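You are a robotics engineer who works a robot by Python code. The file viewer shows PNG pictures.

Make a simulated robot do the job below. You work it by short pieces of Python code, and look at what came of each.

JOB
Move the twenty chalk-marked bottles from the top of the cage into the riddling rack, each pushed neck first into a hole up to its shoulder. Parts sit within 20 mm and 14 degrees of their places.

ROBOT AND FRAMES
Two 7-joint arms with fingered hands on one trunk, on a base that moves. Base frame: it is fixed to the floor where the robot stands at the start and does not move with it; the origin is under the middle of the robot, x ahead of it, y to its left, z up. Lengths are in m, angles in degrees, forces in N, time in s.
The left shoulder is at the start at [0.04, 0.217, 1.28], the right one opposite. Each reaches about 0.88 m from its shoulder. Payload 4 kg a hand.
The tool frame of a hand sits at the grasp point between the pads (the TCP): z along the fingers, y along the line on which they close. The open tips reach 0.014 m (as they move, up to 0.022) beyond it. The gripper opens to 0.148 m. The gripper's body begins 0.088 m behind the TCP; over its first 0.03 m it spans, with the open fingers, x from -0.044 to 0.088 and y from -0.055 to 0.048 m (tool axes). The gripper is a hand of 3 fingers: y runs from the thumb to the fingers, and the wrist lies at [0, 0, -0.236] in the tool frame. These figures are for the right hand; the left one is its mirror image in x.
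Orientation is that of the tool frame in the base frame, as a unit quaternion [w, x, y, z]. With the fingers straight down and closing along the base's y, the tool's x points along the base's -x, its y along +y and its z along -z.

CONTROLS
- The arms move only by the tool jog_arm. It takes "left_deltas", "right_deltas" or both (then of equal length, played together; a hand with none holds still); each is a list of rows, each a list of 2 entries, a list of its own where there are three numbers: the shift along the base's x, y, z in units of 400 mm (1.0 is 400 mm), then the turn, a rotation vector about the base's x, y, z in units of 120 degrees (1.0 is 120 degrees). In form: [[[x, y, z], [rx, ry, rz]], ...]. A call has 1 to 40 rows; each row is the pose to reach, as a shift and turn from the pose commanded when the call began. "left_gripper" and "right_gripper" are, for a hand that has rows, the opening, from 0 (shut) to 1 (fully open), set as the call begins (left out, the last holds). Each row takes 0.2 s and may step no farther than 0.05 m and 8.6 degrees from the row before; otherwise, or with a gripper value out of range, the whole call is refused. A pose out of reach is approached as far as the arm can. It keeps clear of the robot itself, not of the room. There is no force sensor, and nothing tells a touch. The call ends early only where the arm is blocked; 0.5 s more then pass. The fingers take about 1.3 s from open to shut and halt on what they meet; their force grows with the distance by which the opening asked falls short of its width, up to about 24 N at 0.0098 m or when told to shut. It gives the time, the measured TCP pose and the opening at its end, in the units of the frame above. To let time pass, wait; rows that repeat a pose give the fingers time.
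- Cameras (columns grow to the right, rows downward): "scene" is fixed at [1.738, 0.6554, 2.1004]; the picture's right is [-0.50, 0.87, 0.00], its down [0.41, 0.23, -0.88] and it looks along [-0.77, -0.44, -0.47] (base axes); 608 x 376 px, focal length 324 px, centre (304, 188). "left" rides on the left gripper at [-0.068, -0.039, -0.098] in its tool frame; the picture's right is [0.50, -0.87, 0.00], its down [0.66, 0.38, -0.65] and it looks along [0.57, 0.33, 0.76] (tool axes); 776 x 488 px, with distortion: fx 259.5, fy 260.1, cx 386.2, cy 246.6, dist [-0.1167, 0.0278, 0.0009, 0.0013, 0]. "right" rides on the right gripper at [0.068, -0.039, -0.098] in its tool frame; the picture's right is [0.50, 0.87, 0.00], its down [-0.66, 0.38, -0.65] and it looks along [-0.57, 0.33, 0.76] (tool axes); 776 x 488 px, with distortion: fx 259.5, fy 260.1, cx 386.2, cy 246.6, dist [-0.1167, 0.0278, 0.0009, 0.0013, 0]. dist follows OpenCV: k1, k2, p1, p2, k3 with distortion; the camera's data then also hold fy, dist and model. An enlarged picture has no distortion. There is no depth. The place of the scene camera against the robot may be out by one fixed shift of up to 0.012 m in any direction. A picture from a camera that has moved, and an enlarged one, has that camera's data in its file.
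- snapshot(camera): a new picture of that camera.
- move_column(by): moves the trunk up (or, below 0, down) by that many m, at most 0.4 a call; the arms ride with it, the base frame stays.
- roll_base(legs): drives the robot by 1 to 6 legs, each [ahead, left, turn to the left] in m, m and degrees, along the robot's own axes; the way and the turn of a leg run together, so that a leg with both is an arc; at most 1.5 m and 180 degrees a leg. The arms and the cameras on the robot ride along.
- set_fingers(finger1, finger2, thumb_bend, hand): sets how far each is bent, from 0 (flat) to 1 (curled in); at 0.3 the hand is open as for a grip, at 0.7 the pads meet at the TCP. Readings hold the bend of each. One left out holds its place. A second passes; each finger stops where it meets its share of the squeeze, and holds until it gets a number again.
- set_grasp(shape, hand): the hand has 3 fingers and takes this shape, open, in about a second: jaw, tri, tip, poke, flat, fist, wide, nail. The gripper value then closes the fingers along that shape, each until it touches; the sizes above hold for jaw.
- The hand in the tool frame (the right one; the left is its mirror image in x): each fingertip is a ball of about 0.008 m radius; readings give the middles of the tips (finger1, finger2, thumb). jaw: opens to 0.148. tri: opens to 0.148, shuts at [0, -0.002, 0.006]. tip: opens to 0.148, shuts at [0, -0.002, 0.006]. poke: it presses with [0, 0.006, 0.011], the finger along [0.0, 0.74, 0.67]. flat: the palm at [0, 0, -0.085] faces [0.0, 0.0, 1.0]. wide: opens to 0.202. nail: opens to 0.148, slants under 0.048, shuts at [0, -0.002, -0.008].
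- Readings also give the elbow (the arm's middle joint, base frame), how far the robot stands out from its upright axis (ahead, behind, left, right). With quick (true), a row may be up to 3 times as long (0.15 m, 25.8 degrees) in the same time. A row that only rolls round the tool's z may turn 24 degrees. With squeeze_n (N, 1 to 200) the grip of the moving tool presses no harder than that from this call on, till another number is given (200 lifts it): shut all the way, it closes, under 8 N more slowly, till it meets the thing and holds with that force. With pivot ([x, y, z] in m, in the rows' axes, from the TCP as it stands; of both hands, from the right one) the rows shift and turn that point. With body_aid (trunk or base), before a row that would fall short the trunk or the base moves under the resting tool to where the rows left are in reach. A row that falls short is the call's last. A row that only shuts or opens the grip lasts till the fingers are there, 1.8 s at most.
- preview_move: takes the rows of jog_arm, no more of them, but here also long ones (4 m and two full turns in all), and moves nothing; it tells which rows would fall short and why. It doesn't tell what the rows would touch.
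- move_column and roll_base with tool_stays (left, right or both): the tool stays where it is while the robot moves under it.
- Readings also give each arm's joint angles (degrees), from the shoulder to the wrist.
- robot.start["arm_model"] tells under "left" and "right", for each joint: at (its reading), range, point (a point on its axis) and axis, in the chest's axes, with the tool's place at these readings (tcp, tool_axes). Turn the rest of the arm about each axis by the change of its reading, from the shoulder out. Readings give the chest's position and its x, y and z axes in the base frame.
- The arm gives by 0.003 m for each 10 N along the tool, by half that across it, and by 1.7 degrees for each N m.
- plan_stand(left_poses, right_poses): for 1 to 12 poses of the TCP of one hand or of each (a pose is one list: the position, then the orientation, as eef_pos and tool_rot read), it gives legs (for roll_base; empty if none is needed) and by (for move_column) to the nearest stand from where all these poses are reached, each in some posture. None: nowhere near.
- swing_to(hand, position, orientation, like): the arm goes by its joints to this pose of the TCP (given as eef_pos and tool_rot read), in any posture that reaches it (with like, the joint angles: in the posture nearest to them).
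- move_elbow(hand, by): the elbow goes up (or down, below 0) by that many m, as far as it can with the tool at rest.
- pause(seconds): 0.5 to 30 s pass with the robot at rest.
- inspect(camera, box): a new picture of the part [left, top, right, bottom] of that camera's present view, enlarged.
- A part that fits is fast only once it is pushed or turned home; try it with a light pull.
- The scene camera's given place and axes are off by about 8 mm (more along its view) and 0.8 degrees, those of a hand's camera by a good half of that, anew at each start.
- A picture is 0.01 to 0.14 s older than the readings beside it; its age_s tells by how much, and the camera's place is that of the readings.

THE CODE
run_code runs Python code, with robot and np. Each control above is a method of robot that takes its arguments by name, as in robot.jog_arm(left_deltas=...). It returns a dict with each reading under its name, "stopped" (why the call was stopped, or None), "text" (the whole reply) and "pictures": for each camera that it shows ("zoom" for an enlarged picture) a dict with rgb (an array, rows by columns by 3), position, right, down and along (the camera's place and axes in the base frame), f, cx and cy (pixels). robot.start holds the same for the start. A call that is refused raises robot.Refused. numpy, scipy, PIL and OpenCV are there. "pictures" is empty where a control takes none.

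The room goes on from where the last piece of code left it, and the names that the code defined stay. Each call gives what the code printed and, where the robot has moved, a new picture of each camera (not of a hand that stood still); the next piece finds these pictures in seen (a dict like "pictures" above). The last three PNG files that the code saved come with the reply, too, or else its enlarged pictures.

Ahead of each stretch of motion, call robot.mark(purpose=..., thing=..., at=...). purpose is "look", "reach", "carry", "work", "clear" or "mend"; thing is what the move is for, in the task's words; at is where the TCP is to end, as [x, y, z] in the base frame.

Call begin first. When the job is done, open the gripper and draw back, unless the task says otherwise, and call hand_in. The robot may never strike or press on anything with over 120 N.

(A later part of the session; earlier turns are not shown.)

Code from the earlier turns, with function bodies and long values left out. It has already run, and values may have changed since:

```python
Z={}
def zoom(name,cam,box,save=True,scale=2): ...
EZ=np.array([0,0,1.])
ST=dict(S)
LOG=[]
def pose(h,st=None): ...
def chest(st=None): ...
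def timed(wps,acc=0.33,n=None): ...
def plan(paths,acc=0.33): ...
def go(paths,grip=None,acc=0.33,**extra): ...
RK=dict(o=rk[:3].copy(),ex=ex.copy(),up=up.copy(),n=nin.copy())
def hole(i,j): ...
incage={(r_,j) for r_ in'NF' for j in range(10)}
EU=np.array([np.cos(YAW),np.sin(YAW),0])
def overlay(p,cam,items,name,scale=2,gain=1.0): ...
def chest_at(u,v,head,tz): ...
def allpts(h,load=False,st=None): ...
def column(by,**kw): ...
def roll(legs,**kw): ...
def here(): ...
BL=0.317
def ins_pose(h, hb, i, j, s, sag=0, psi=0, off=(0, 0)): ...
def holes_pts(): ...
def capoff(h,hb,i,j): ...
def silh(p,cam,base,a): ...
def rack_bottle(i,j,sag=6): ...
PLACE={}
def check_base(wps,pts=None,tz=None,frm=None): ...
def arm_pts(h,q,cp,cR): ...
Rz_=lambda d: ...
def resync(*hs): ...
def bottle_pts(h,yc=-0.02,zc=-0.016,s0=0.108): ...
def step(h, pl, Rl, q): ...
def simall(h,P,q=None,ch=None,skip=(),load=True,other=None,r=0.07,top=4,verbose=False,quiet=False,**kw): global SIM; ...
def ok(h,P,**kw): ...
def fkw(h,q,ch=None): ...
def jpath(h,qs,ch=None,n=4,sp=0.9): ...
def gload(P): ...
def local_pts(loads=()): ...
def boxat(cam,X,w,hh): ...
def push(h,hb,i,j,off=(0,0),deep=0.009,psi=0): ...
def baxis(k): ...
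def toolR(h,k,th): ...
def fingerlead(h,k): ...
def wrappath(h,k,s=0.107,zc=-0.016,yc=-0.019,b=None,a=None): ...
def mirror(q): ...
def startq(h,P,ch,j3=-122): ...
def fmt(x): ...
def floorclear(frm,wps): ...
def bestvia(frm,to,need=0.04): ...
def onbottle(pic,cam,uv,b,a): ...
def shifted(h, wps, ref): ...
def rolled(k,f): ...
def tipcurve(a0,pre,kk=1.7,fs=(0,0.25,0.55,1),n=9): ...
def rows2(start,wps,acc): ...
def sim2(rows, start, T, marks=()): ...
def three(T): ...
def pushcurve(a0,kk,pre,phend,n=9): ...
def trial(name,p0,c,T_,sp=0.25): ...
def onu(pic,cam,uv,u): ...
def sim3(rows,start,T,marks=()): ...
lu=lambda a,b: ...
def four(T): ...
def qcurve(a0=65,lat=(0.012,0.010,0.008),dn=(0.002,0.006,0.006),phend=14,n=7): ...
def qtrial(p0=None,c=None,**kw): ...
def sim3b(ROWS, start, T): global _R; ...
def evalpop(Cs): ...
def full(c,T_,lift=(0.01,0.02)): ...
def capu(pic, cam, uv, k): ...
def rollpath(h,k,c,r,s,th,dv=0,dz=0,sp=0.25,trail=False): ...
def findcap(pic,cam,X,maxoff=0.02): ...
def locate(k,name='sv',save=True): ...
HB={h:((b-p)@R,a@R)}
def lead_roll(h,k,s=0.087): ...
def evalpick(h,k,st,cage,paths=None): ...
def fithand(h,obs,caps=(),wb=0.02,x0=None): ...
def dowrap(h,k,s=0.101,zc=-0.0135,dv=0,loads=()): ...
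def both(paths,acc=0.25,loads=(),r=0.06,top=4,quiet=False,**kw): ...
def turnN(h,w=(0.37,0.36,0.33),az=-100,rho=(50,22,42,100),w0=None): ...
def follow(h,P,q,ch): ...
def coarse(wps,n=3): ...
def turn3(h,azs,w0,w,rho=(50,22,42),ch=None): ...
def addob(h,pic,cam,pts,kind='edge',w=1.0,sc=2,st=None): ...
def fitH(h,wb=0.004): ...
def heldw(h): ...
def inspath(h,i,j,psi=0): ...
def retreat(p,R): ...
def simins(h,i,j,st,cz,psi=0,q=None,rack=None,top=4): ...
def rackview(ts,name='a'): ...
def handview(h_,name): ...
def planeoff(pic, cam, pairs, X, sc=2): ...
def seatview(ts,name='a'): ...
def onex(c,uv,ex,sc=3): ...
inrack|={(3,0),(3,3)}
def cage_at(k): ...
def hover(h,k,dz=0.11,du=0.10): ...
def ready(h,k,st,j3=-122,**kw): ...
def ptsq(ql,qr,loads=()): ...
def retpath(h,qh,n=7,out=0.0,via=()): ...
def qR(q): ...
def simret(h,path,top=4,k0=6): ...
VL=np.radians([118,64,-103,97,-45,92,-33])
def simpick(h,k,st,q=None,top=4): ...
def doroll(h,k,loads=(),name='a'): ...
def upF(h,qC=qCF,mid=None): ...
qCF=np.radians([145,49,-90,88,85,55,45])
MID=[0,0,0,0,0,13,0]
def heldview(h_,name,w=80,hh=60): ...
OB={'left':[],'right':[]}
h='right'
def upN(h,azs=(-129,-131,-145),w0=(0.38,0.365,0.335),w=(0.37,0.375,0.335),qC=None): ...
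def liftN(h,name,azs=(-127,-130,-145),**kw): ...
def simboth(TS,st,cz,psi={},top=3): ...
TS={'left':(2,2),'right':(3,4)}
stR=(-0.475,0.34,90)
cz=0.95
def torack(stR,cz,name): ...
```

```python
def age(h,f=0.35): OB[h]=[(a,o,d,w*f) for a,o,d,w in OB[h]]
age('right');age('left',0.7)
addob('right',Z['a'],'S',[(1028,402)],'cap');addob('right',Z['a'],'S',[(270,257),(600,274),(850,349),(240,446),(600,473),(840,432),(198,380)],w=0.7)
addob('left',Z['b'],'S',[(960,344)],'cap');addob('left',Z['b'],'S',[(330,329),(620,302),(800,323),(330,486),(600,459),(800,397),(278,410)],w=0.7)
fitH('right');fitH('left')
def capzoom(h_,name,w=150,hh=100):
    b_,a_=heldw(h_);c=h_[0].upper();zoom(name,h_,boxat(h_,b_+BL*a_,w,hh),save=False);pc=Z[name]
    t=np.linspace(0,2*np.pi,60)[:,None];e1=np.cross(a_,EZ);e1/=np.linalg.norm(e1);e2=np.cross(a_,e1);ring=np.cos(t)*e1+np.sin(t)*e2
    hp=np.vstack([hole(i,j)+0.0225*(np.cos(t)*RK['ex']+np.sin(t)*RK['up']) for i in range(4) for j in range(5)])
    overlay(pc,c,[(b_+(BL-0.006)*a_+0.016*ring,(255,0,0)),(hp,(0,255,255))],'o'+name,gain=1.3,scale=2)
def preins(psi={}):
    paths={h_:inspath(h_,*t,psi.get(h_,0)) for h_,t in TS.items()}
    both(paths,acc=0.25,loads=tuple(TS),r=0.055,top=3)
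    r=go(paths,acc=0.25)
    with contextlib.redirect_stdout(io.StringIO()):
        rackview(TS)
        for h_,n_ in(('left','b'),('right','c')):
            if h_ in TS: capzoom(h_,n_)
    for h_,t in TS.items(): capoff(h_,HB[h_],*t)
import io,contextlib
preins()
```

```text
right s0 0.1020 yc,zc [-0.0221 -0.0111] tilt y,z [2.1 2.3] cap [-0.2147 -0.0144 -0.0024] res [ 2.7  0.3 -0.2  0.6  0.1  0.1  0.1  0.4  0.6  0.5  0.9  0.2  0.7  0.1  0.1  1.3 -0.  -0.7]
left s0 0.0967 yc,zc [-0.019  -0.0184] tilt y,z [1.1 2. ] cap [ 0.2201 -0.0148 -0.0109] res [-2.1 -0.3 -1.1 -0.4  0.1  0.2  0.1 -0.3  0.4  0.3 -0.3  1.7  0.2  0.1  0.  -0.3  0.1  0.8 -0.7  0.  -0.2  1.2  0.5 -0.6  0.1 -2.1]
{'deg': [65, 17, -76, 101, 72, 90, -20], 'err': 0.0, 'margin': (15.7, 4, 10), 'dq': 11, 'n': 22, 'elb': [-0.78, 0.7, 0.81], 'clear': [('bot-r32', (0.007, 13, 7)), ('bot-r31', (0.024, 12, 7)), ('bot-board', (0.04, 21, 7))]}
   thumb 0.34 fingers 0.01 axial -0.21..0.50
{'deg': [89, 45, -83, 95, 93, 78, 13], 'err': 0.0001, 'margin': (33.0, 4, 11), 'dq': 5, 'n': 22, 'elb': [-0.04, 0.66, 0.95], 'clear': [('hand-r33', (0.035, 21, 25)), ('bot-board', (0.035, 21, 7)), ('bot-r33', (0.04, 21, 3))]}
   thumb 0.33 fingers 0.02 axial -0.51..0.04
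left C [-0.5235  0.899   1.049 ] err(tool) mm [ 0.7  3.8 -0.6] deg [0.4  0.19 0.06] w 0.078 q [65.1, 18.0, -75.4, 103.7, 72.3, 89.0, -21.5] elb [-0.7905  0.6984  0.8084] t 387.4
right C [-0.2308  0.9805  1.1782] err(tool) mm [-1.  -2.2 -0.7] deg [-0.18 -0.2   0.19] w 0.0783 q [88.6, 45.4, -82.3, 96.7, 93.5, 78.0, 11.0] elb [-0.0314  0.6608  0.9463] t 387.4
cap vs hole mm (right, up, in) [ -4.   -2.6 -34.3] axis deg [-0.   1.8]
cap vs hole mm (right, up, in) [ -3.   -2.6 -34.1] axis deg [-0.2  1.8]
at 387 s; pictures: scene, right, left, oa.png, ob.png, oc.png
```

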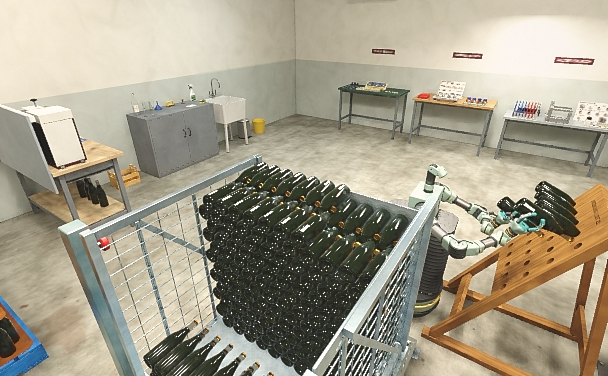

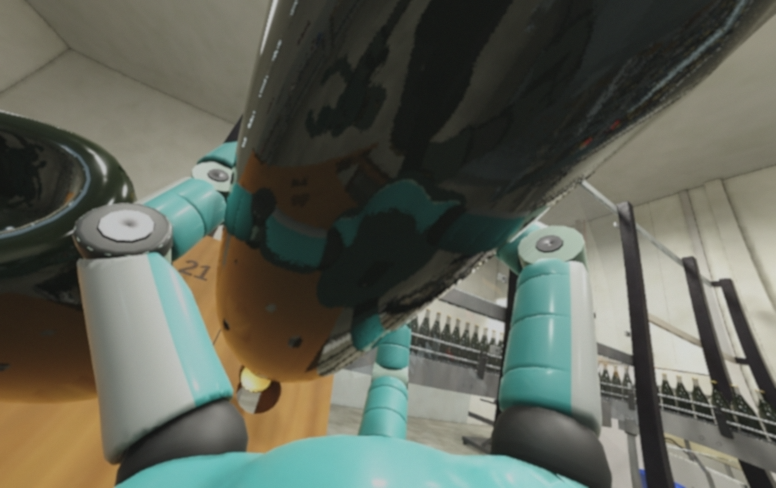

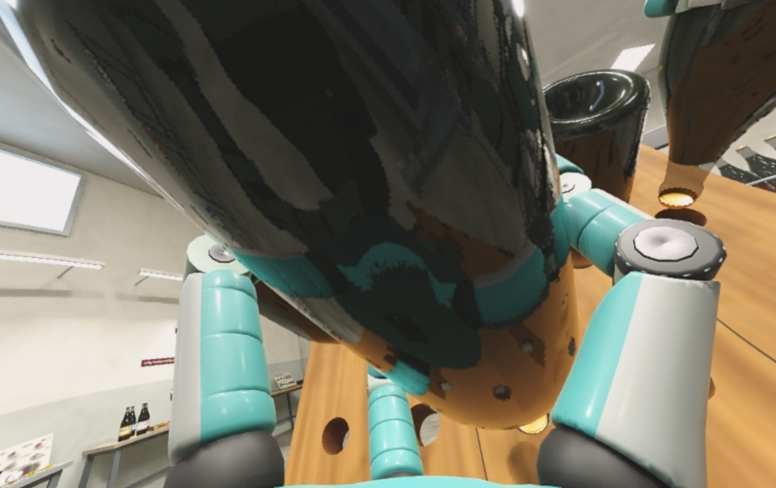

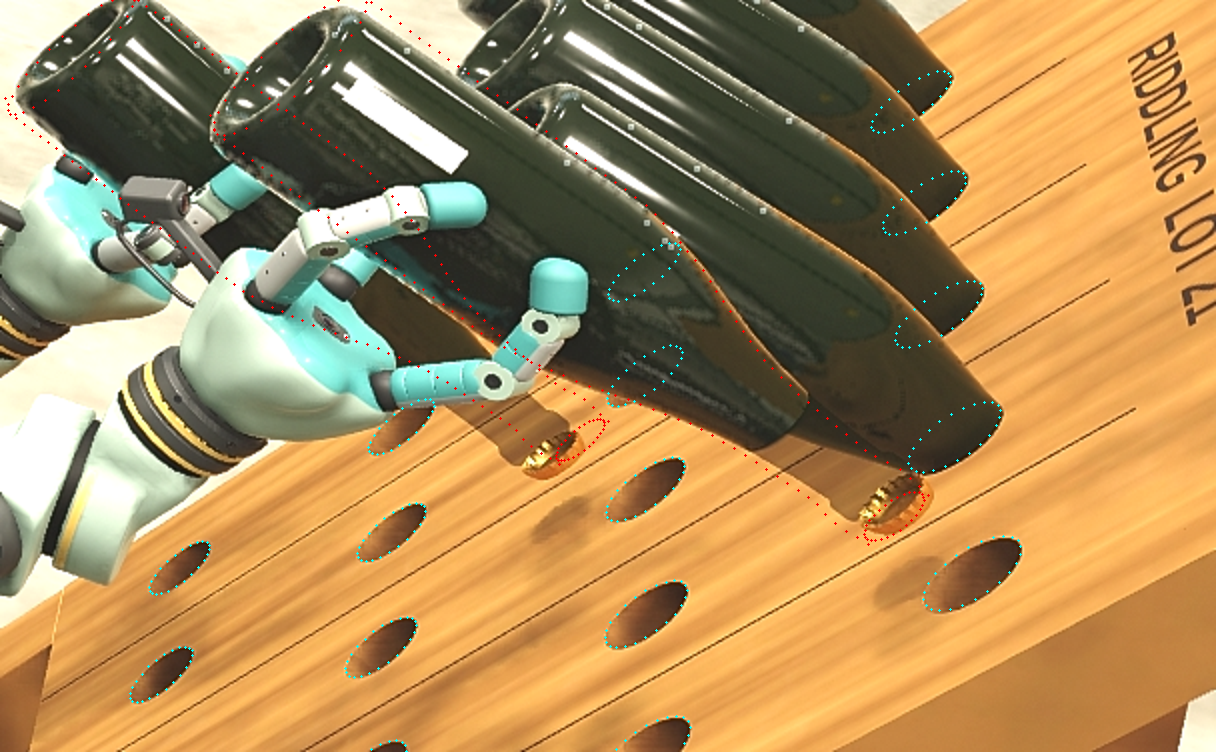

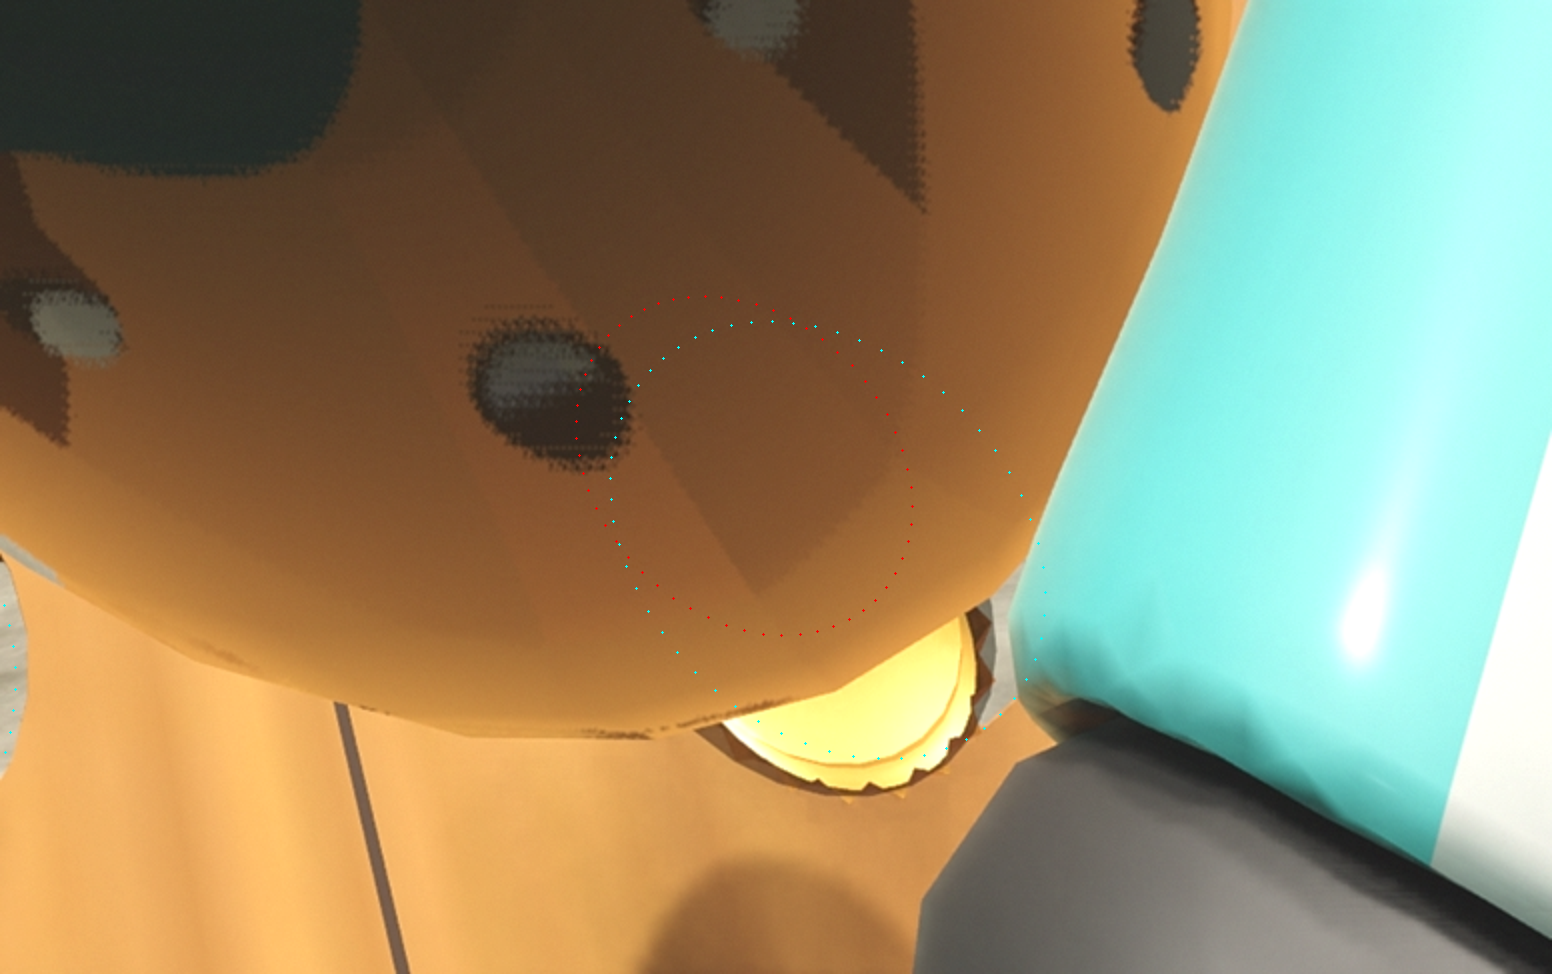

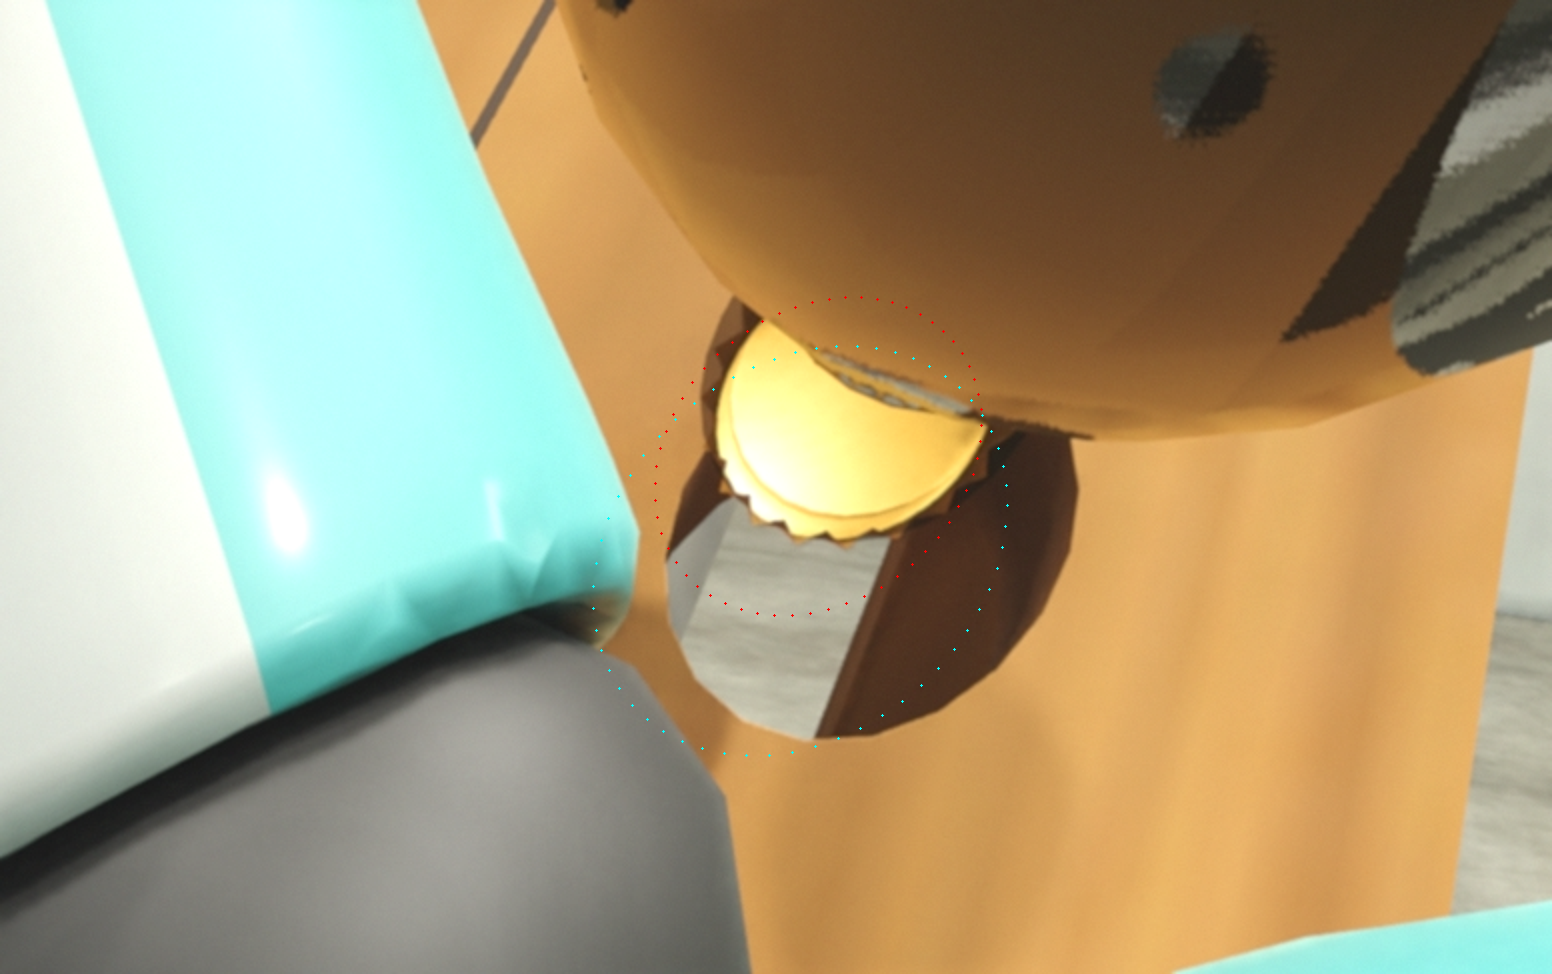

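```python
age('left',0.15);age('right',0.4)
addob('left',Z['a'],'S',[(558,460)],'cap');addob('left',Z['a'],'S',[(170,15),(225,60),(20,108),(70,148),(450,415),(490,447),(545,405),(70,22)],w=0.7);addob('left',Z['b'],'L',[(845,643)],'cap',w=1.5)
addob('right',Z['a'],'S',[(903,511)],'cap');addob('right',Z['a'],'S',[(375,22),(520,122),(680,250),(780,370),(230,160),(560,372),(790,484),(270,45)],w=0.7);addob('right',Z['c'],'R',[(858,397)],'cap',w=1.5)
fitH('left');fitH('right')
print('right',planeoff(Z['c'],'R',[((594,580),(666,565)),((1006,505),(1078,490)),((745,755),(817,740))],hole(3,4)))
zoom('d','left',[290,330,620,488],save=False);overlay(Z['d'],'L',[(holes_pts(),(0,255,255)),(silh(Z['d'],'L',*heldw('left')),(255,0,0))],'ob',gain=1.3,scale=2)
zoom('e','scene',boxat('scene',hole(3,2)-0.14*RK['n']-0.06*RK['up'],110,70),save=False)
overlay(Z['e'],'S',[(silh(Z['e'],'S',*rack_bottle(3,j)),(0,0,255)) for j in range(4)]+[(silh(Z['e'],'S',*heldw(h_)),(255,0,0)) for h_ in TS],'oa',gain=1.2,scale=2)
```

```text
left s0 0.0949 yc,zc [-0.0182 -0.0193] tilt y,z [ 0.1 -1.8] cap [ 0.222  -0.0179 -0.0264] res [ 1.2 -0.7  0.8  0.3 -0.  -0.4 -0.9 -0.3  0.3  0.1  1.5 -0.   0.3  0.2  0.4  0.2 -0.2  2.2 -1.  -0.5  0.4  1.2  0.5 -0.5 -1.1 -0.1 -0.8  0.5 -0.7
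 -0.1 -0.1 -1.1  0.6  0.8  1.5 -0.1  1.  -0.4]
right s0 0.1026 yc,zc [-0.0171 -0.0122] tilt y,z [1.1 4. ] cap [-0.2138 -0.013   0.0026] res [ 1.8 -0.1 -0.3  0.4  0.7  0.8  0.3  0.3  0.2 -1.8  0.2  0.9  0.2 -0.8 -0.9  0.7  0.9 -0.3 -0.1  0.  -0.2 -0.2 -1.1  0.   0.  -1.4  1.7 -1.9  2.4
  0.1]
right [[6.8 2.6]
 [8.2 3.1]
 [7.  2.3]]
d {'position': array([-0.432 ,  0.8231,  0.9997]), 'right': array([ 0.9009,  0.3558, -0.2487]), 'down': array([-0.3531,  0.2675, -0.8965]), 'along': array([-0.2525,  0.8954,  0.3666]), 'f': 541.6, 'cx': 224.3, 'cy': -104.2, 'age_s': 0.042} (487, 776, 3)
e {'position': array([1.738 , 0.6554, 2.1004]), 'right': array([-0.4956,  0.8685,  0.    ]), 'down': array([ 0.4051,  0.2311, -0.8846]), 'along': array([-0.7683, -0.4384, -0.4664]), 'f': 1737.7, 'cx': -985.1, 'cy': 53.7, 'age_s': 0.085} (376, 608, 3)
at 387 s; pictures: ob.png, oa.png
```

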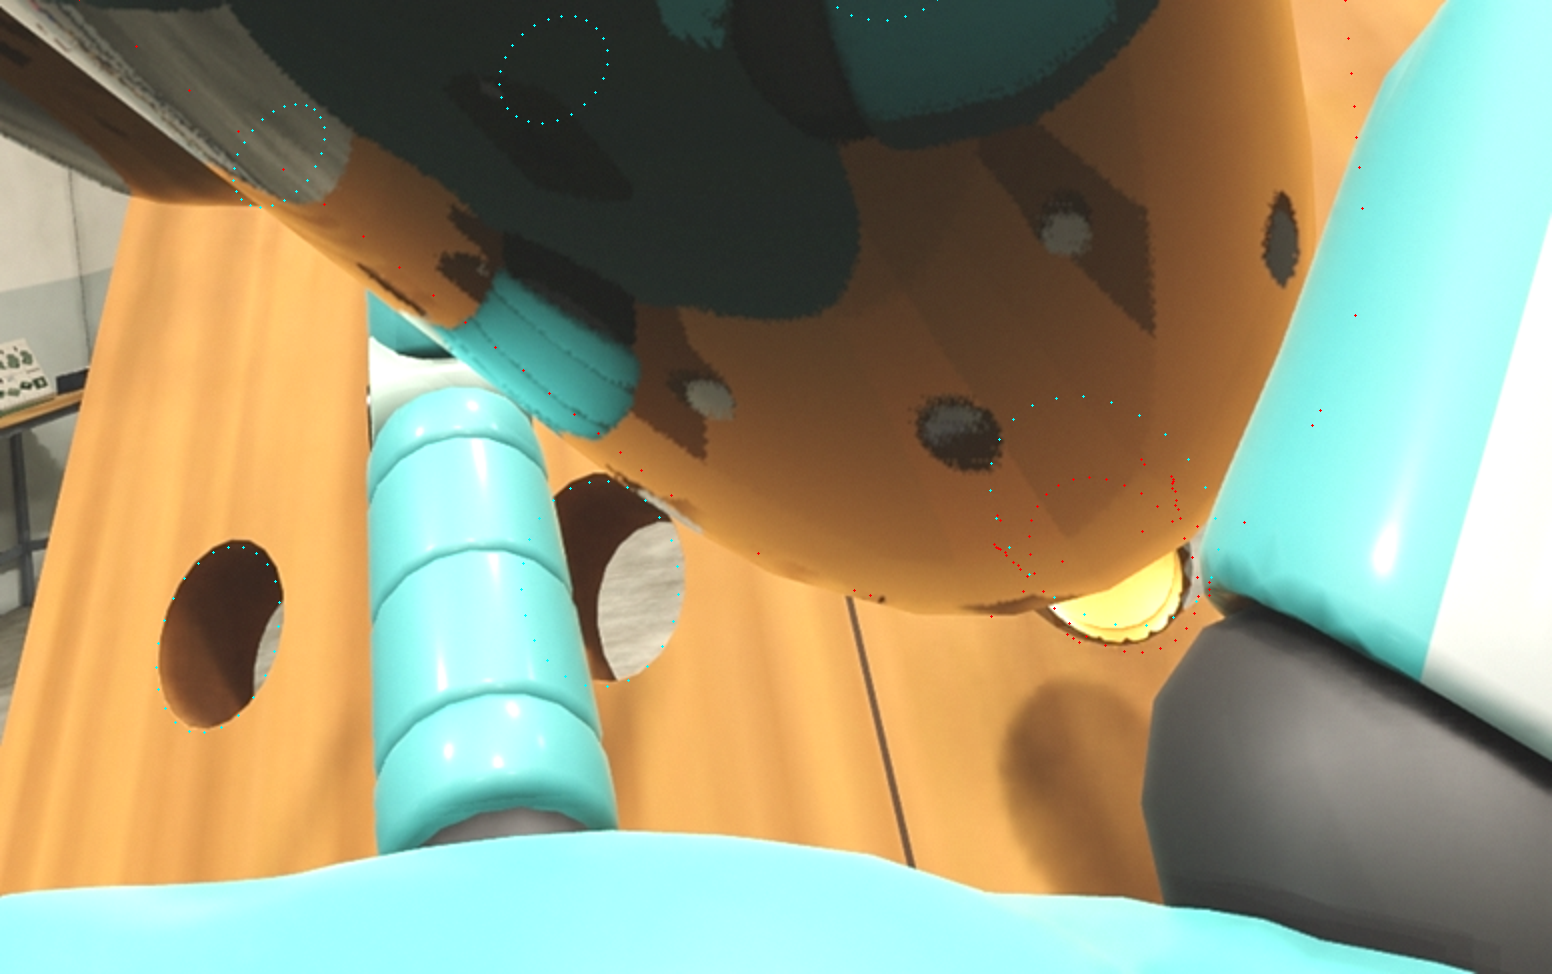

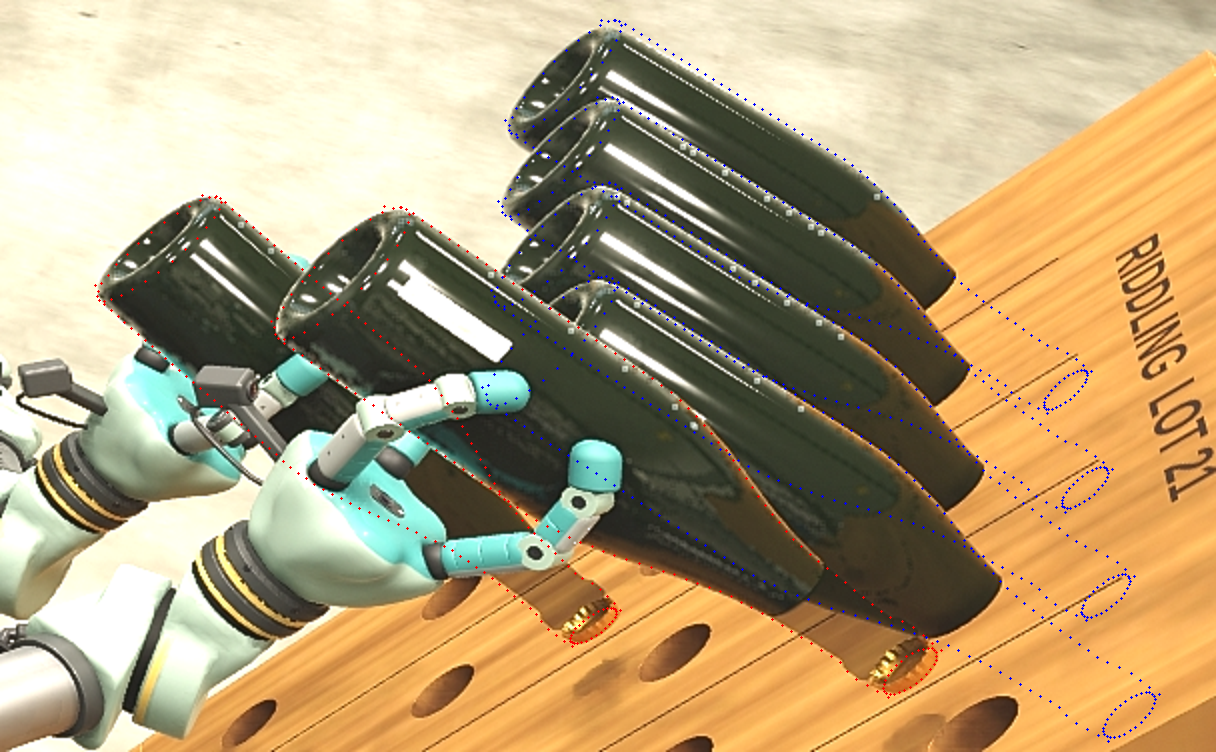

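```python
def dopush(OFF,name,deep=0.007,psi={}):
    paths={h_:[(*ins_pose(h_,HB[h_],*TS[h_],BL+0.026,sag=2,off=OFF[h_],psi=psi.get(h_,0)),0.2,0.006)]+push(h_,HB[h_],*TS[h_],OFF[h_],deep=deep,psi=psi.get(h_,0)) for h_ in OFF}
    P=plan(paths,0.15)
    for h_ in P:
        ok(h_,P[h_],load=False,r=0.055,top=3,other=allpts('left' if h_=='right' else 'right'));assert SIM['clear'][0][1][0]>0.005
    robot.mark(purpose='work',thing=name+' into the rack',at=[float(x) for x in list(paths.values())[0][-1][0]])
    r=go(paths,acc=0.15)
    with contextlib.redirect_stdout(io.StringIO()): seatview(TS)
    for h_,t in TS.items(): capoff(h_,HB[h_],*t)
    print(ST['chest position'],LOG[-2]['chest position'])
dopush({'left':(0.002,0.0015),'right':(0.0065,0.0015)},'bottles 5 and 6')
```

```text
{'deg': [69, 4, -82, 54, 57, 98, 11], 'err': 0.0, 'margin': (27.5, 2, 15), 'dq': 5, 'n': 16, 'elb': [-0.7, 0.72, 0.82], 'clear': [('arm-board', (0.036, 15, 9)), ('hand-board', (0.036, 15, 33)), ('hand-r32', (0.073, 2, 0))]}
{'deg': [86, 28, -89, 53, 79, 78, 40], 'err': 0.0001, 'margin': (49.0, 4, 0), 'dq': 4, 'n': 16, 'elb': [-0.13, 0.72, 0.93], 'clear': [('hand-r33', (0.022, 4, 25)), ('hand-board', (0.036, 15, 15)), ('arm-board', (0.05, 15, 9))]}
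left C [-0.5156  1.0079  0.9927] err(tool) mm [-7.9  2.3  2.7] deg [ 0.12  0.3  -0.92] w 0.0777 q [68.4, 5.5, -81.3, 57.7, 57.7, 97.2, 10.1] elb [-0.7098  0.7121  0.8184] t 391.1
right C [-0.2267  1.0926  1.1198] err(tool) mm [ 8.1 -2.1  0.7] deg [0.18 0.12 0.98] w 0.0781 q [85.9, 29.0, -87.6, 56.2, 79.4, 77.6, 38.8] elb [-0.1207  0.7145  0.9273] t 391.1
cap vs hole mm (right, up, in) [ 7.2 10.6 91.5] axis deg [1.  3.9]
cap vs hole mm (right, up, in) [ 4.  11.  91.4] axis deg [-0.8  4.3]
[-0.4581, 0.3701, 0.9499] [-0.4581, 0.375, 0.9502]
at 392 s; pictures: scene, right, left, oa.png
```

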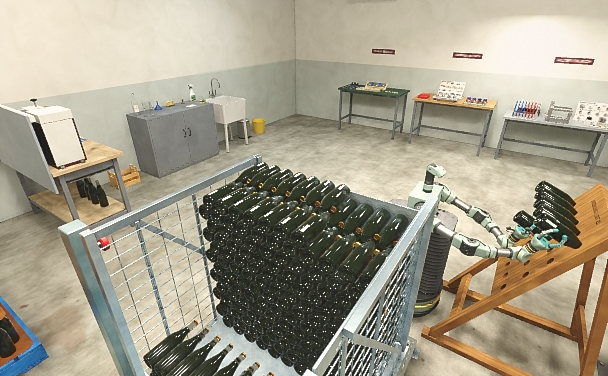

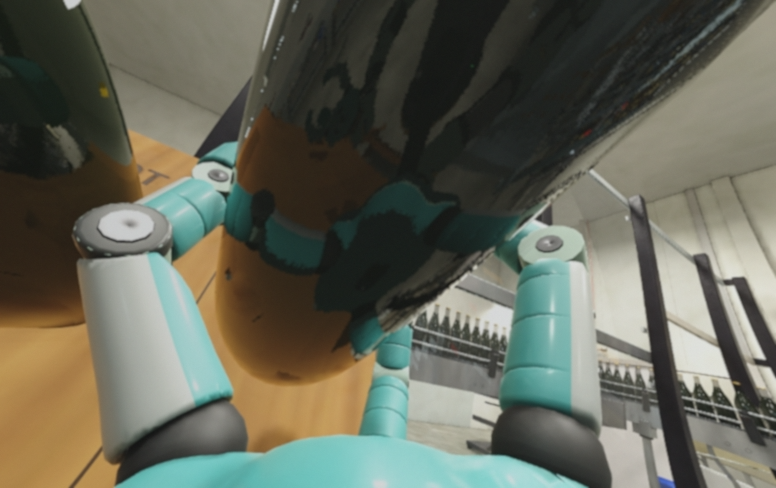

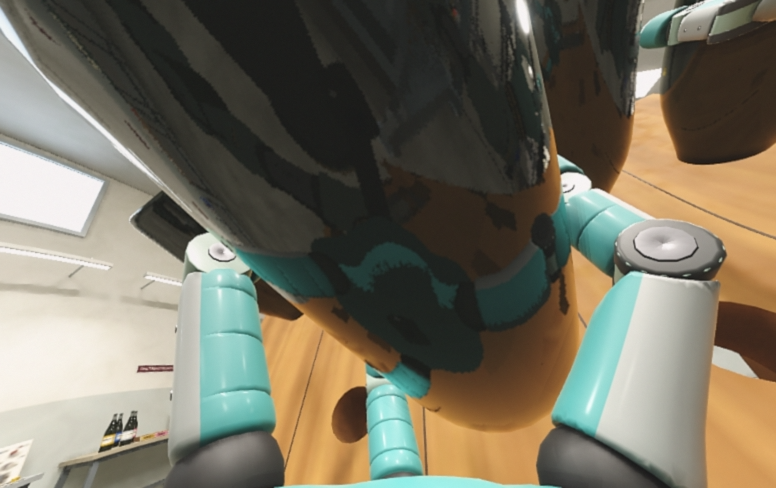

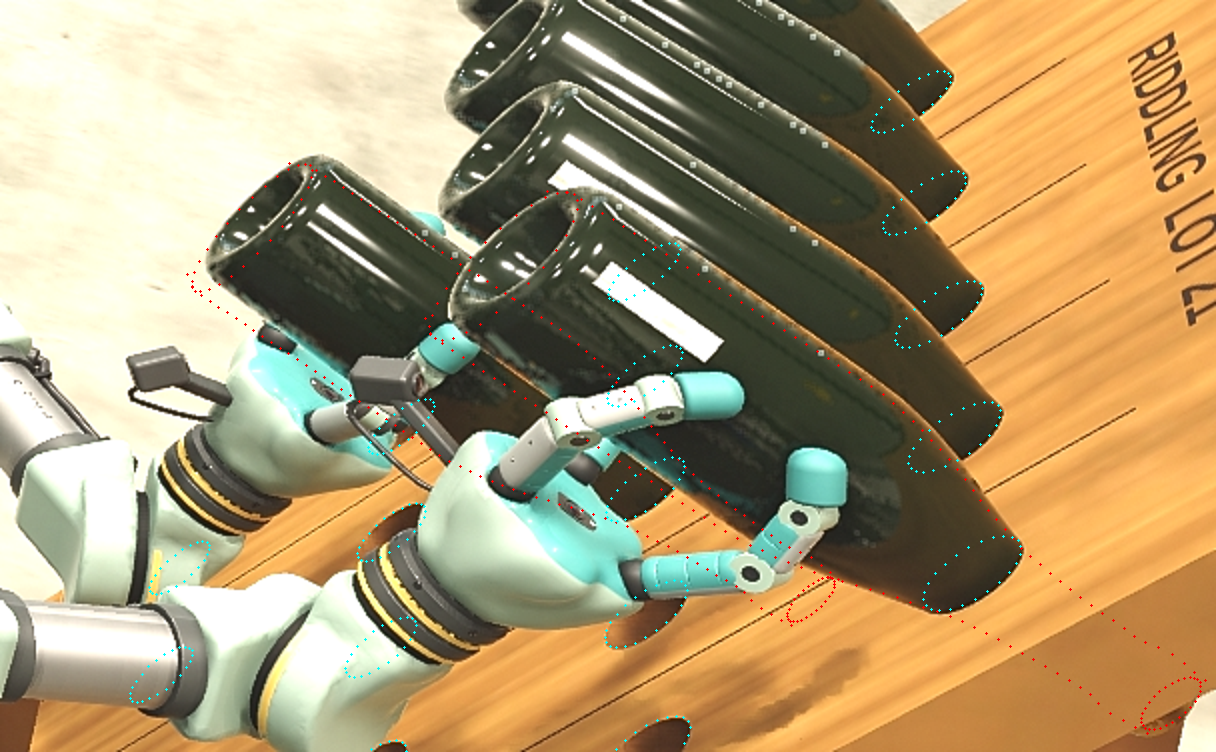

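```python
inrack|=set(TS.values())
stF=(-0.036,0.0,-30);stN=(-0.06,0.12,10)
qLr=ready('left',('F',6),stF);qRr=ready('right',('N',6),stN,j3=-115);print(np.degrees(qLr).round(),np.degrees(qRr).round())
pL=retpath('left',qLr,n=4,out=0.003,via=[VL]);pR=retpath('right',qRr,out=0.003)
simret('left',pL,k0=12);simret('right',pR,k0=12)
both({'left':pL,'right':pR},acc=0.3,r=0.075,top=3,skip=tuple(TS.values()))
print({k_:v for k_,v in SIM['res'].items() if 'other' in k_})
```

```text
[ 143.   41. -124.   60.  -93.  127.  -88.] [ 153.   26. -114.   96.  -97.  143.  103.]
{'deg': [136, 43, -106, 60, -110, 138, -90], 'err': 0.0, 'margin': (26.2, 6, 25), 'dq': 9, 'n': 26, 'elb': [-0.93, 0.57, 1.15], 'clear': [('hand-r30', (0.077, 22, 34)), ('hand-r22', (0.107, 0, 5)), ('arm-r30', (0.125, 12, 9)), ('arm-r22', (0.14, 5, 9))]}
{'deg': [152, 26, -113, 96, -98, 144, 103], 'err': 0.0001, 'margin': (17.9, 1, 30), 'dq': 6, 'n': 31, 'elb': [-0.13, 0.55, 1.25], 'clear': [('hand-body', (0.077, 20, 0)), ('hand-r34', (0.103, 0, 15)), ('arm-r34', (0.108, 10, 9)), ('hand-r33', (0.121, 12, 33))]}
{'deg': [136, 43, -107, 60, -109, 138, -90], 'err': 0.0001, 'margin': (26.3, 6, 42), 'dq': 12, 'n': 43, 'elb': [-0.93, 0.57, 1.15], 'clear': [('arm-board', (0.046, 0, 9)), ('hand-board', (0.046, 0, 33)), ('hand-r30', (0.077, 38, 34))]}
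{'deg': [152, 26, -113, 96, -98, 144, 103], 'err': 0.0001, 'margin': (17.9, 1, 42), 'dq': 13, 'n': 43, 'elb': [-0.13, 0.55, 1.25], 'clear': [('hand-r33', (0.024, 2, 20)), ('hand-board', (0.048, 0, 10)), ('arm-board', (0.058, 0, 9))]}
{'arm-other': (0.151, 0, 9), 'hand-other': (0.149, 16, 25)}
at 392 s; pictures: none, as the robot has not moved
```

```python
def letgo(name,back=0.007):
    hs=list(TS);robot.mark(purpose='clear',thing=name,at=[float(x) for x in retreat(*pose(hs[0]))[-1][0]])
    r=go({h_:[(pose(h_)[0]-back*RK['n']-0.002*RK['up'],pose(h_)[1],0.04)] for h_ in hs},grip={h_:0.88 for h_ in hs},acc=0.05)
    return all(ST[h_+'_gripper_width']>0.11 for h_ in hs)
def rackcheck(name='a'):
    with contextlib.redirect_stdout(io.StringIO()):
        X=np.mean([hole(*t) for t in TS.values()],0)-0.1*RK['n'];zoom(name,'scene',boxat('scene',X,120,80),save=False)
    overlay(Z[name],'S',[(silh(Z[name],'S',*rack_bottle(*t)),(255,0,0)) for t in TS.values()],'o'+name,gain=1.2,scale=2)
if letgo('bottles 5 and 6'):
    r=go({'left':retpath('left',qLr,n=4,out=0.003,via=[VL]),'right':retpath('right',qRr,out=0.003)},acc=0.3)
rackcheck()
```

```text
left C [-0.5177  1.0073  0.9886] err(tool) mm [0.3 4.5 0. ] deg [-0.03  0.13 -0.21] w 0.1159 q [68.0, 5.7, -80.9, 58.3, 57.0, 97.5, 9.0] elb [-0.7106  0.71    0.8174] t 395.3
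right C [-0.2256  1.0918  1.1163] err(tool) mm [ 0.1 -0.8 -0.7] deg [0.01 0.21 0.02] w 0.1313 q [85.4, 29.2, -87.1, 56.7, 78.8, 78.2, 37.5] elb [-0.1198  0.7155  0.924 ] t 395.3
left C [-0.8362  0.8396  1.0653] err(tool) mm [-3.4  3.8  2.1] deg [0.2  0.02 0.2 ] w 0.1294 q [136.3, 44.1, -106.8, 62.0, -108.4, 136.6, -88.7] elb [-0.9379  0.5681  1.1505] t 407.2
right C [-0.3051  0.6852  1.0697] err(tool) mm [-0.2  2.  -0.6] deg [ 0.26  0.3  -0.11] w 0.1312 q [152.1, 26.3, -112.3, 96.5, -97.5, 143.7, 103.3] elb [-0.1351  0.5519  1.2485] t 407.2
at 407 s; pictures: scene, right, left, oa.png
```

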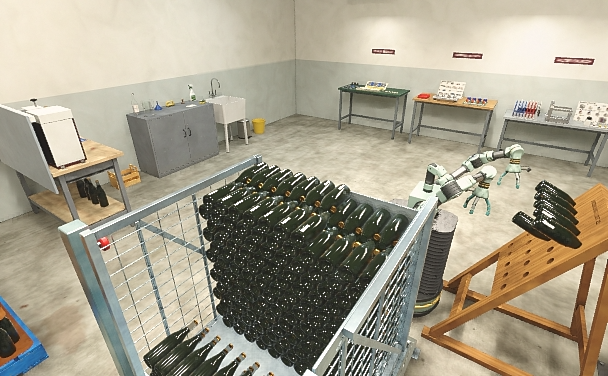

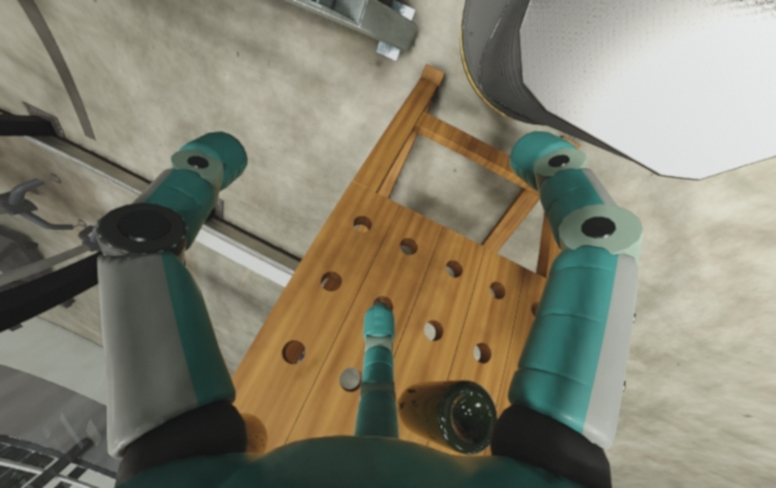

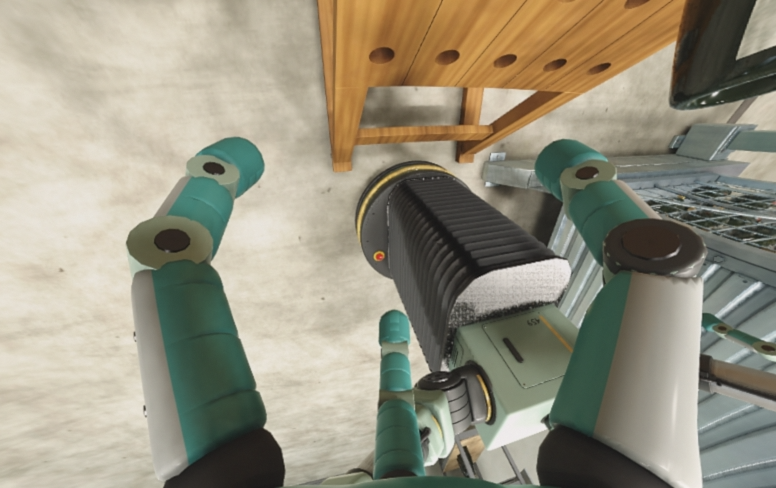

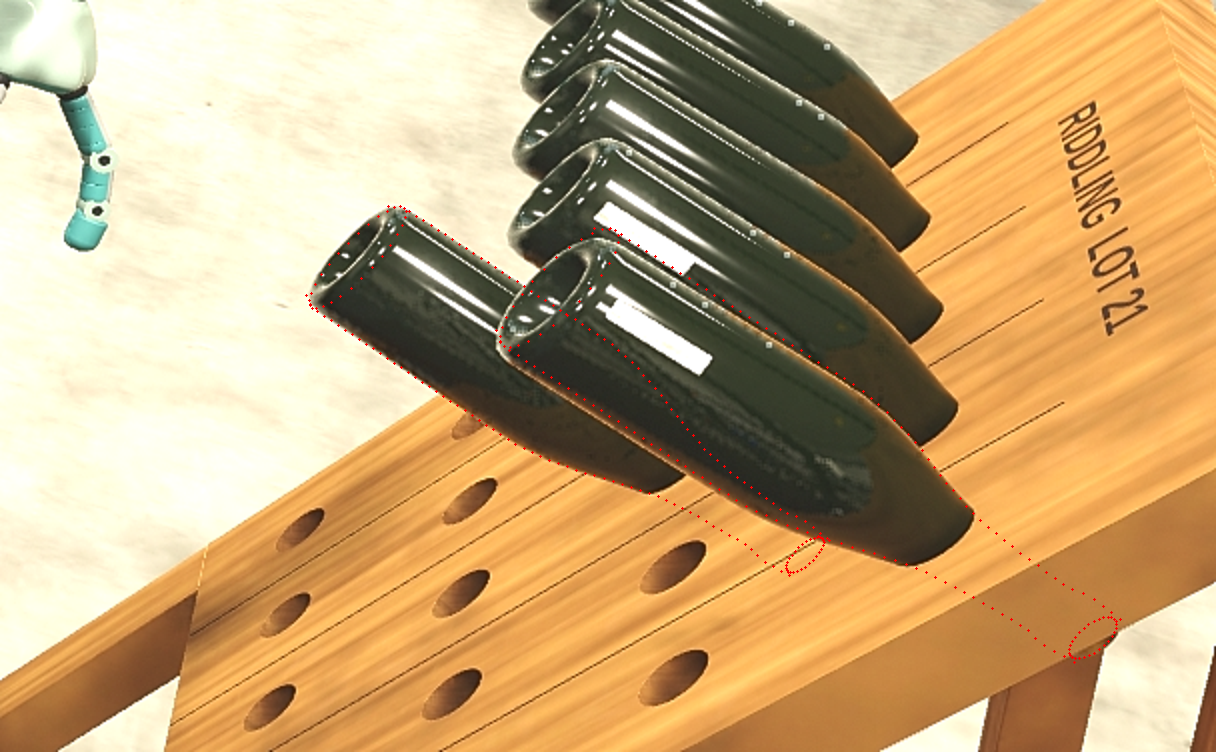

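```python
def tocage(h,k,st,name):
    simpick(h,k,st);via=bestvia(here(),st);print(np.round(via,2).tolist());legs=check_base(via,local_pts(),0.053)
    robot.mark(purpose='reach',thing=name,at=[float(x) for x in lead_roll(h,k)[0][-1][0]])
    r=column(min(0.4,ST['trunk travel left (down, up)'][1]-0.002))
    if ST['trunk travel left (down, up)'][1]>0.006: r=column(ST['trunk travel left (down, up)'][1]-0.002)
    r=roll(legs);print(here(),chest()[0]);resync();simpick(h,k,here())
    return None if r.get('stopped') else locate(k,'b',save=False)
k=('F',6);h='left'
du=tocage(h,k,stF,'bottle 7')
if du is not None and abs(du)<0.008 and here()[0]>-0.045:
    du=doroll(h,k)
```

```text
(-0.036, 0.0, -30) margins [39, 63, 26, 39, 44, 31, 56] end [123, 59, -118, 60, -119, 123, -105] [('gate', 0.037), ('N6', 0.066), ('stack', 0.114), ('railL', 0.123)]
[[-0.11, 0.04, 66.78], [-0.04, 0.0, -30.0]]
base path [('column-gate', (0.025, 23)), ('footR', (0.041, 1)), ('outL', (0.046, 5)), ('gate', (0.058, 23)), ('railL', (0.063, 17))]
trunk [-0.504, 0.002] t 412.6
base (array([-0.0287, -0.0017]), np.float64(-30.582276492476947)) [-0.0308, -0.0013, -34.7] out [0.602, 0.276, 0.523, 0.424] t 419.8
(np.float64(-0.028721067533661028), np.float64(-0.0017485632157787552), np.float64(-30.582276492476947)) [-0.0263 -0.0015  1.3344]
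(np.float64(-0.028721067533661028), np.float64(-0.0017485632157787552), np.float64(-30.582276492476947)) margins [38, 66, 25, 45, 44, 32, 59] end [125, 61, -119, 63, -119, 123, -103] [('gate', 0.034), ('N6', 0.061), ('stack', 0.111), ('railL', 0.116)]
('F', 6) cap area 0.81 miss 0.5 mm, shift along u 3.0 mm
{'deg': [130, 53, -118, 48, -113, 132, -113], 'err': 0.0001, 'margin': (28.7, 6, 0), 'dq': 3, 'n': 26, 'elb': [0.42, 0.3, 1.48], 'clear': [('hand-F5', (-0.005, 12, 20)), ('hand-F4', (0.02, 11, 20)), ('arm-gate', (0.036, 12, 1)), ('hand-lowF', (0.036, 11, 0))]}
left C [0.6709 0.1826 1.35  ] err(tool) mm [1.1 0.8 0.4] deg [ 0.06 -0.07 -0.07] w 0.1094 q [131.6, 53.4, -118.3, 49.6, -113.1, 132.3, -111.9] elb [0.4172 0.3072 1.481 ] t 425.5
('F', 6) cap area 0.81 miss 0.7 mm, shift along u 1.8 mm
at 425 s; pictures: scene, right, left, o2.png
```

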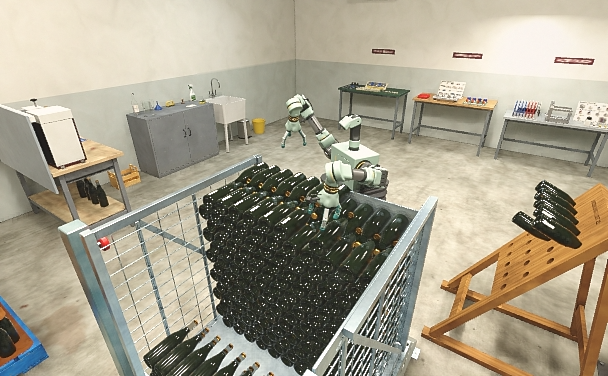

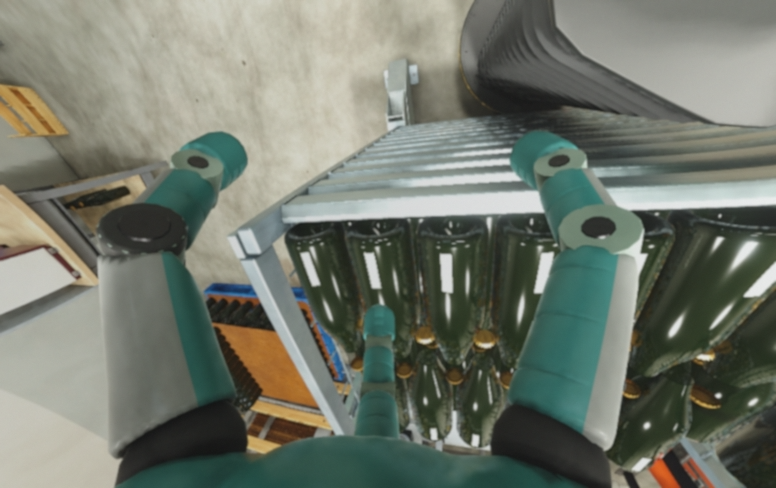

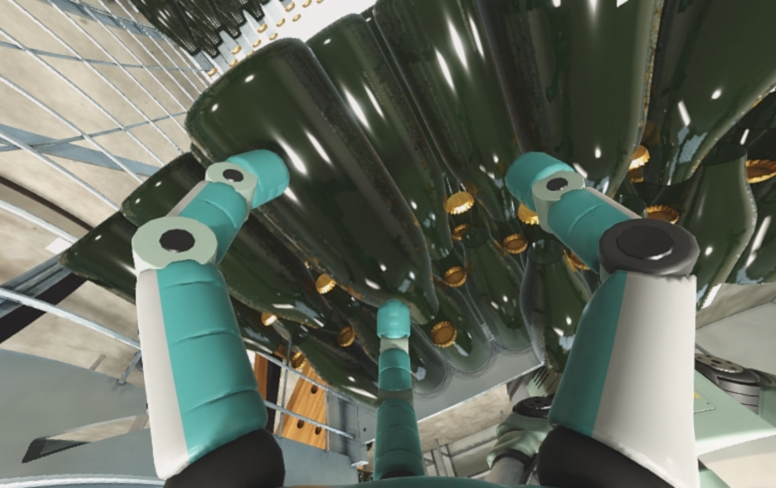

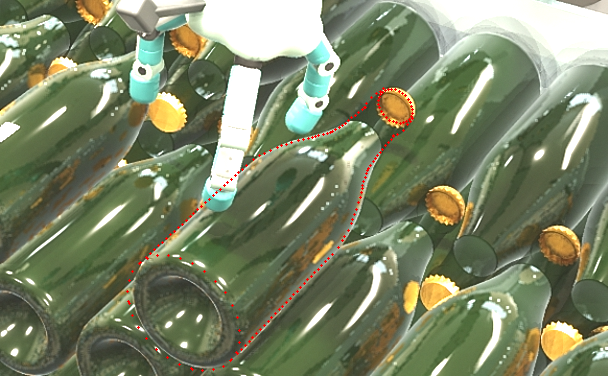

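```python
def liftF(h,name):
    p,R=pose(h);wp=upF(h,qCF,MID)
    robot.mark(purpose='carry',thing=name,at=[float(x) for x in wp[-1][0]])
    if ST[h+'_gripper_width']>0.093:
        r=go({h:[(p+0.008*EZ,R,0.07,0.002),(p+0.022*EZ-0.004*EU,R,0.2)]},acc=0.15);wp=wp[1:]
    if ST[h+'_gripper_width']>0.093 or ST[h+'_gripper_width']<0.07: print('not closed in',ST[h+'_fingertips']);return
    both({h:wp},acc=0.25,loads=(h,),r=0.05,top=7)
    assert SIM['margin'][0]>13 and abs(SIM['deg'][4]-80)<15 and min(v[0] for k_,v in SIM['res'].items() if 'low' not in k_)>0.015
    r=go({h:wp},acc=0.25);print(ST[h+'_fingertips']);heldview(h,'a');return True
def take(h,k,du,name,s=0.100,**kw):
    PLACE[k]=(PLACE[k][0]+0.8*du*EU,PLACE[k][1]);dowrap(h,k,s=s)
    T=np.array(ST[h+'_fingertips']);assert 0.08<ST[h+'_gripper_width']<0.11 and abs(T[0,0]+T[1,0])<0.012
    incage.discard(k);PLACE.pop(k);OB[h]=[]
    return (liftF if k[0]=='F' else liftN)(h,name,**kw)
take(h,k,du,'bottle 7')
check_base([stN],local_pts(('left',)))
```

```text
{'deg': [125, 61, -119, 62, -119, 123, -104], 'err': 0.0001, 'margin': (22.3, 3, 3), 'dq': 3, 'n': 10, 'elb': [0.42, 0.34, 1.44], 'clear': [('hand-F6', (0.001, 9, 23)), ('hand-lowF', (0.005, 9, 10)), ('arm-gate', (0.037, 9, 1)), ('hand-lowN', (0.048, 9, 0)), ('hand-stack', (0.049, 9, 0))]}
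left C [0.6747 0.2313 1.2532] err(tool) mm [-1.1 -0.1  1.1] deg [-0.05  0.05 -0.16] w 0.1425 q [126.3, 60.7, -120.5, 63.2, -118.6, 123.2, -103.2] elb [0.4166 0.3415 1.4426] t 428.0
left C [0.6747 0.2303 1.2537] err(tool) mm [-1.1 -1.   0.6] deg [-0.17  0.05 -0.05] w 0.0912 q [126.3, 60.7, -120.6, 63.4, -118.7, 123.3, -103.0] elb [0.4166 0.3415 1.4426] t 431.0
  tips [[-0.0348, 0.0278, 0.0058], [0.036, 0.0278, 0.0053], [-0.0007, -0.0633, 0.0054]] [0.51, 0.5, 0.41]
s 0.063 r 0.0496 dir [ 0.    0.92 -0.39] [-0.    0.92  0.39]
s 0.134 r 0.0494 dir [ 0.    0.93 -0.38] [-0.    0.92  0.38]
s 0.097 r 0.0493 dir [-0.   -0.92 -0.39] [-0.   -0.92  0.39]
[ 0.0022 -0.0178 -0.0137]
{'deg': [140, 49, -81, 88, 83, 50, 46], 'err': 0.0001, 'margin': (18.2, 6, 8), 'dq': 10, 'n': 36, 'elb': [0.39, 0.3, 1.54], 'clear': [('bot-lowF', (-0.001, 0, 0)), ('hand-lowF', (0.008, 0, 10)), ('bot-lowN', (0.034, 0, 3)), ('bot-stack', (0.034, 0, 0)), ('arm-gate', (0.036, 0, 1)), ('hand-stack', (0.054, 0, 20)), ('hand-lowN', (0.073, 0, 0))]}
   thumb 0.34 fingers 0.50 axial -0.96..-0.00
left C [0.3259 0.0762 1.9561] err(tool) mm [ 0.7  0.7 -0.1] deg [-0.07  0.1  -0.32] w 0.0792 q [138.3, 49.1, -77.7, 88.6, 83.7, 46.6, 46.3] elb [0.3912 0.2999 1.5315] t 439.5
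[[-0.0243, 0.0248, 0.0044], [0.0267, 0.0254, 0.0042], [0.0004, -0.0663, 0.0033]]
a {'position': array([1.738 , 0.6554, 2.1004]), 'right': array([-0.4956,  0.8685,  0.    ]), 'down': array([ 0.4051,  0.2311, -0.8846]), 'along': array([-0.7683, -0.4384, -0.4664]), 'f': 2027.4, 'cx': 134.8, 'cy': 996.4, 'age_s': 0.039} (376, 608, 3)
base path [('column-gate', (0.016, 1)), ('outL', (0.059, 11)), ('gate', (0.061, 0)), ('railL', (0.081, 6)), ('N6', (0.105, 0))]
at 440 s; pictures: scene, left, oa.png
```

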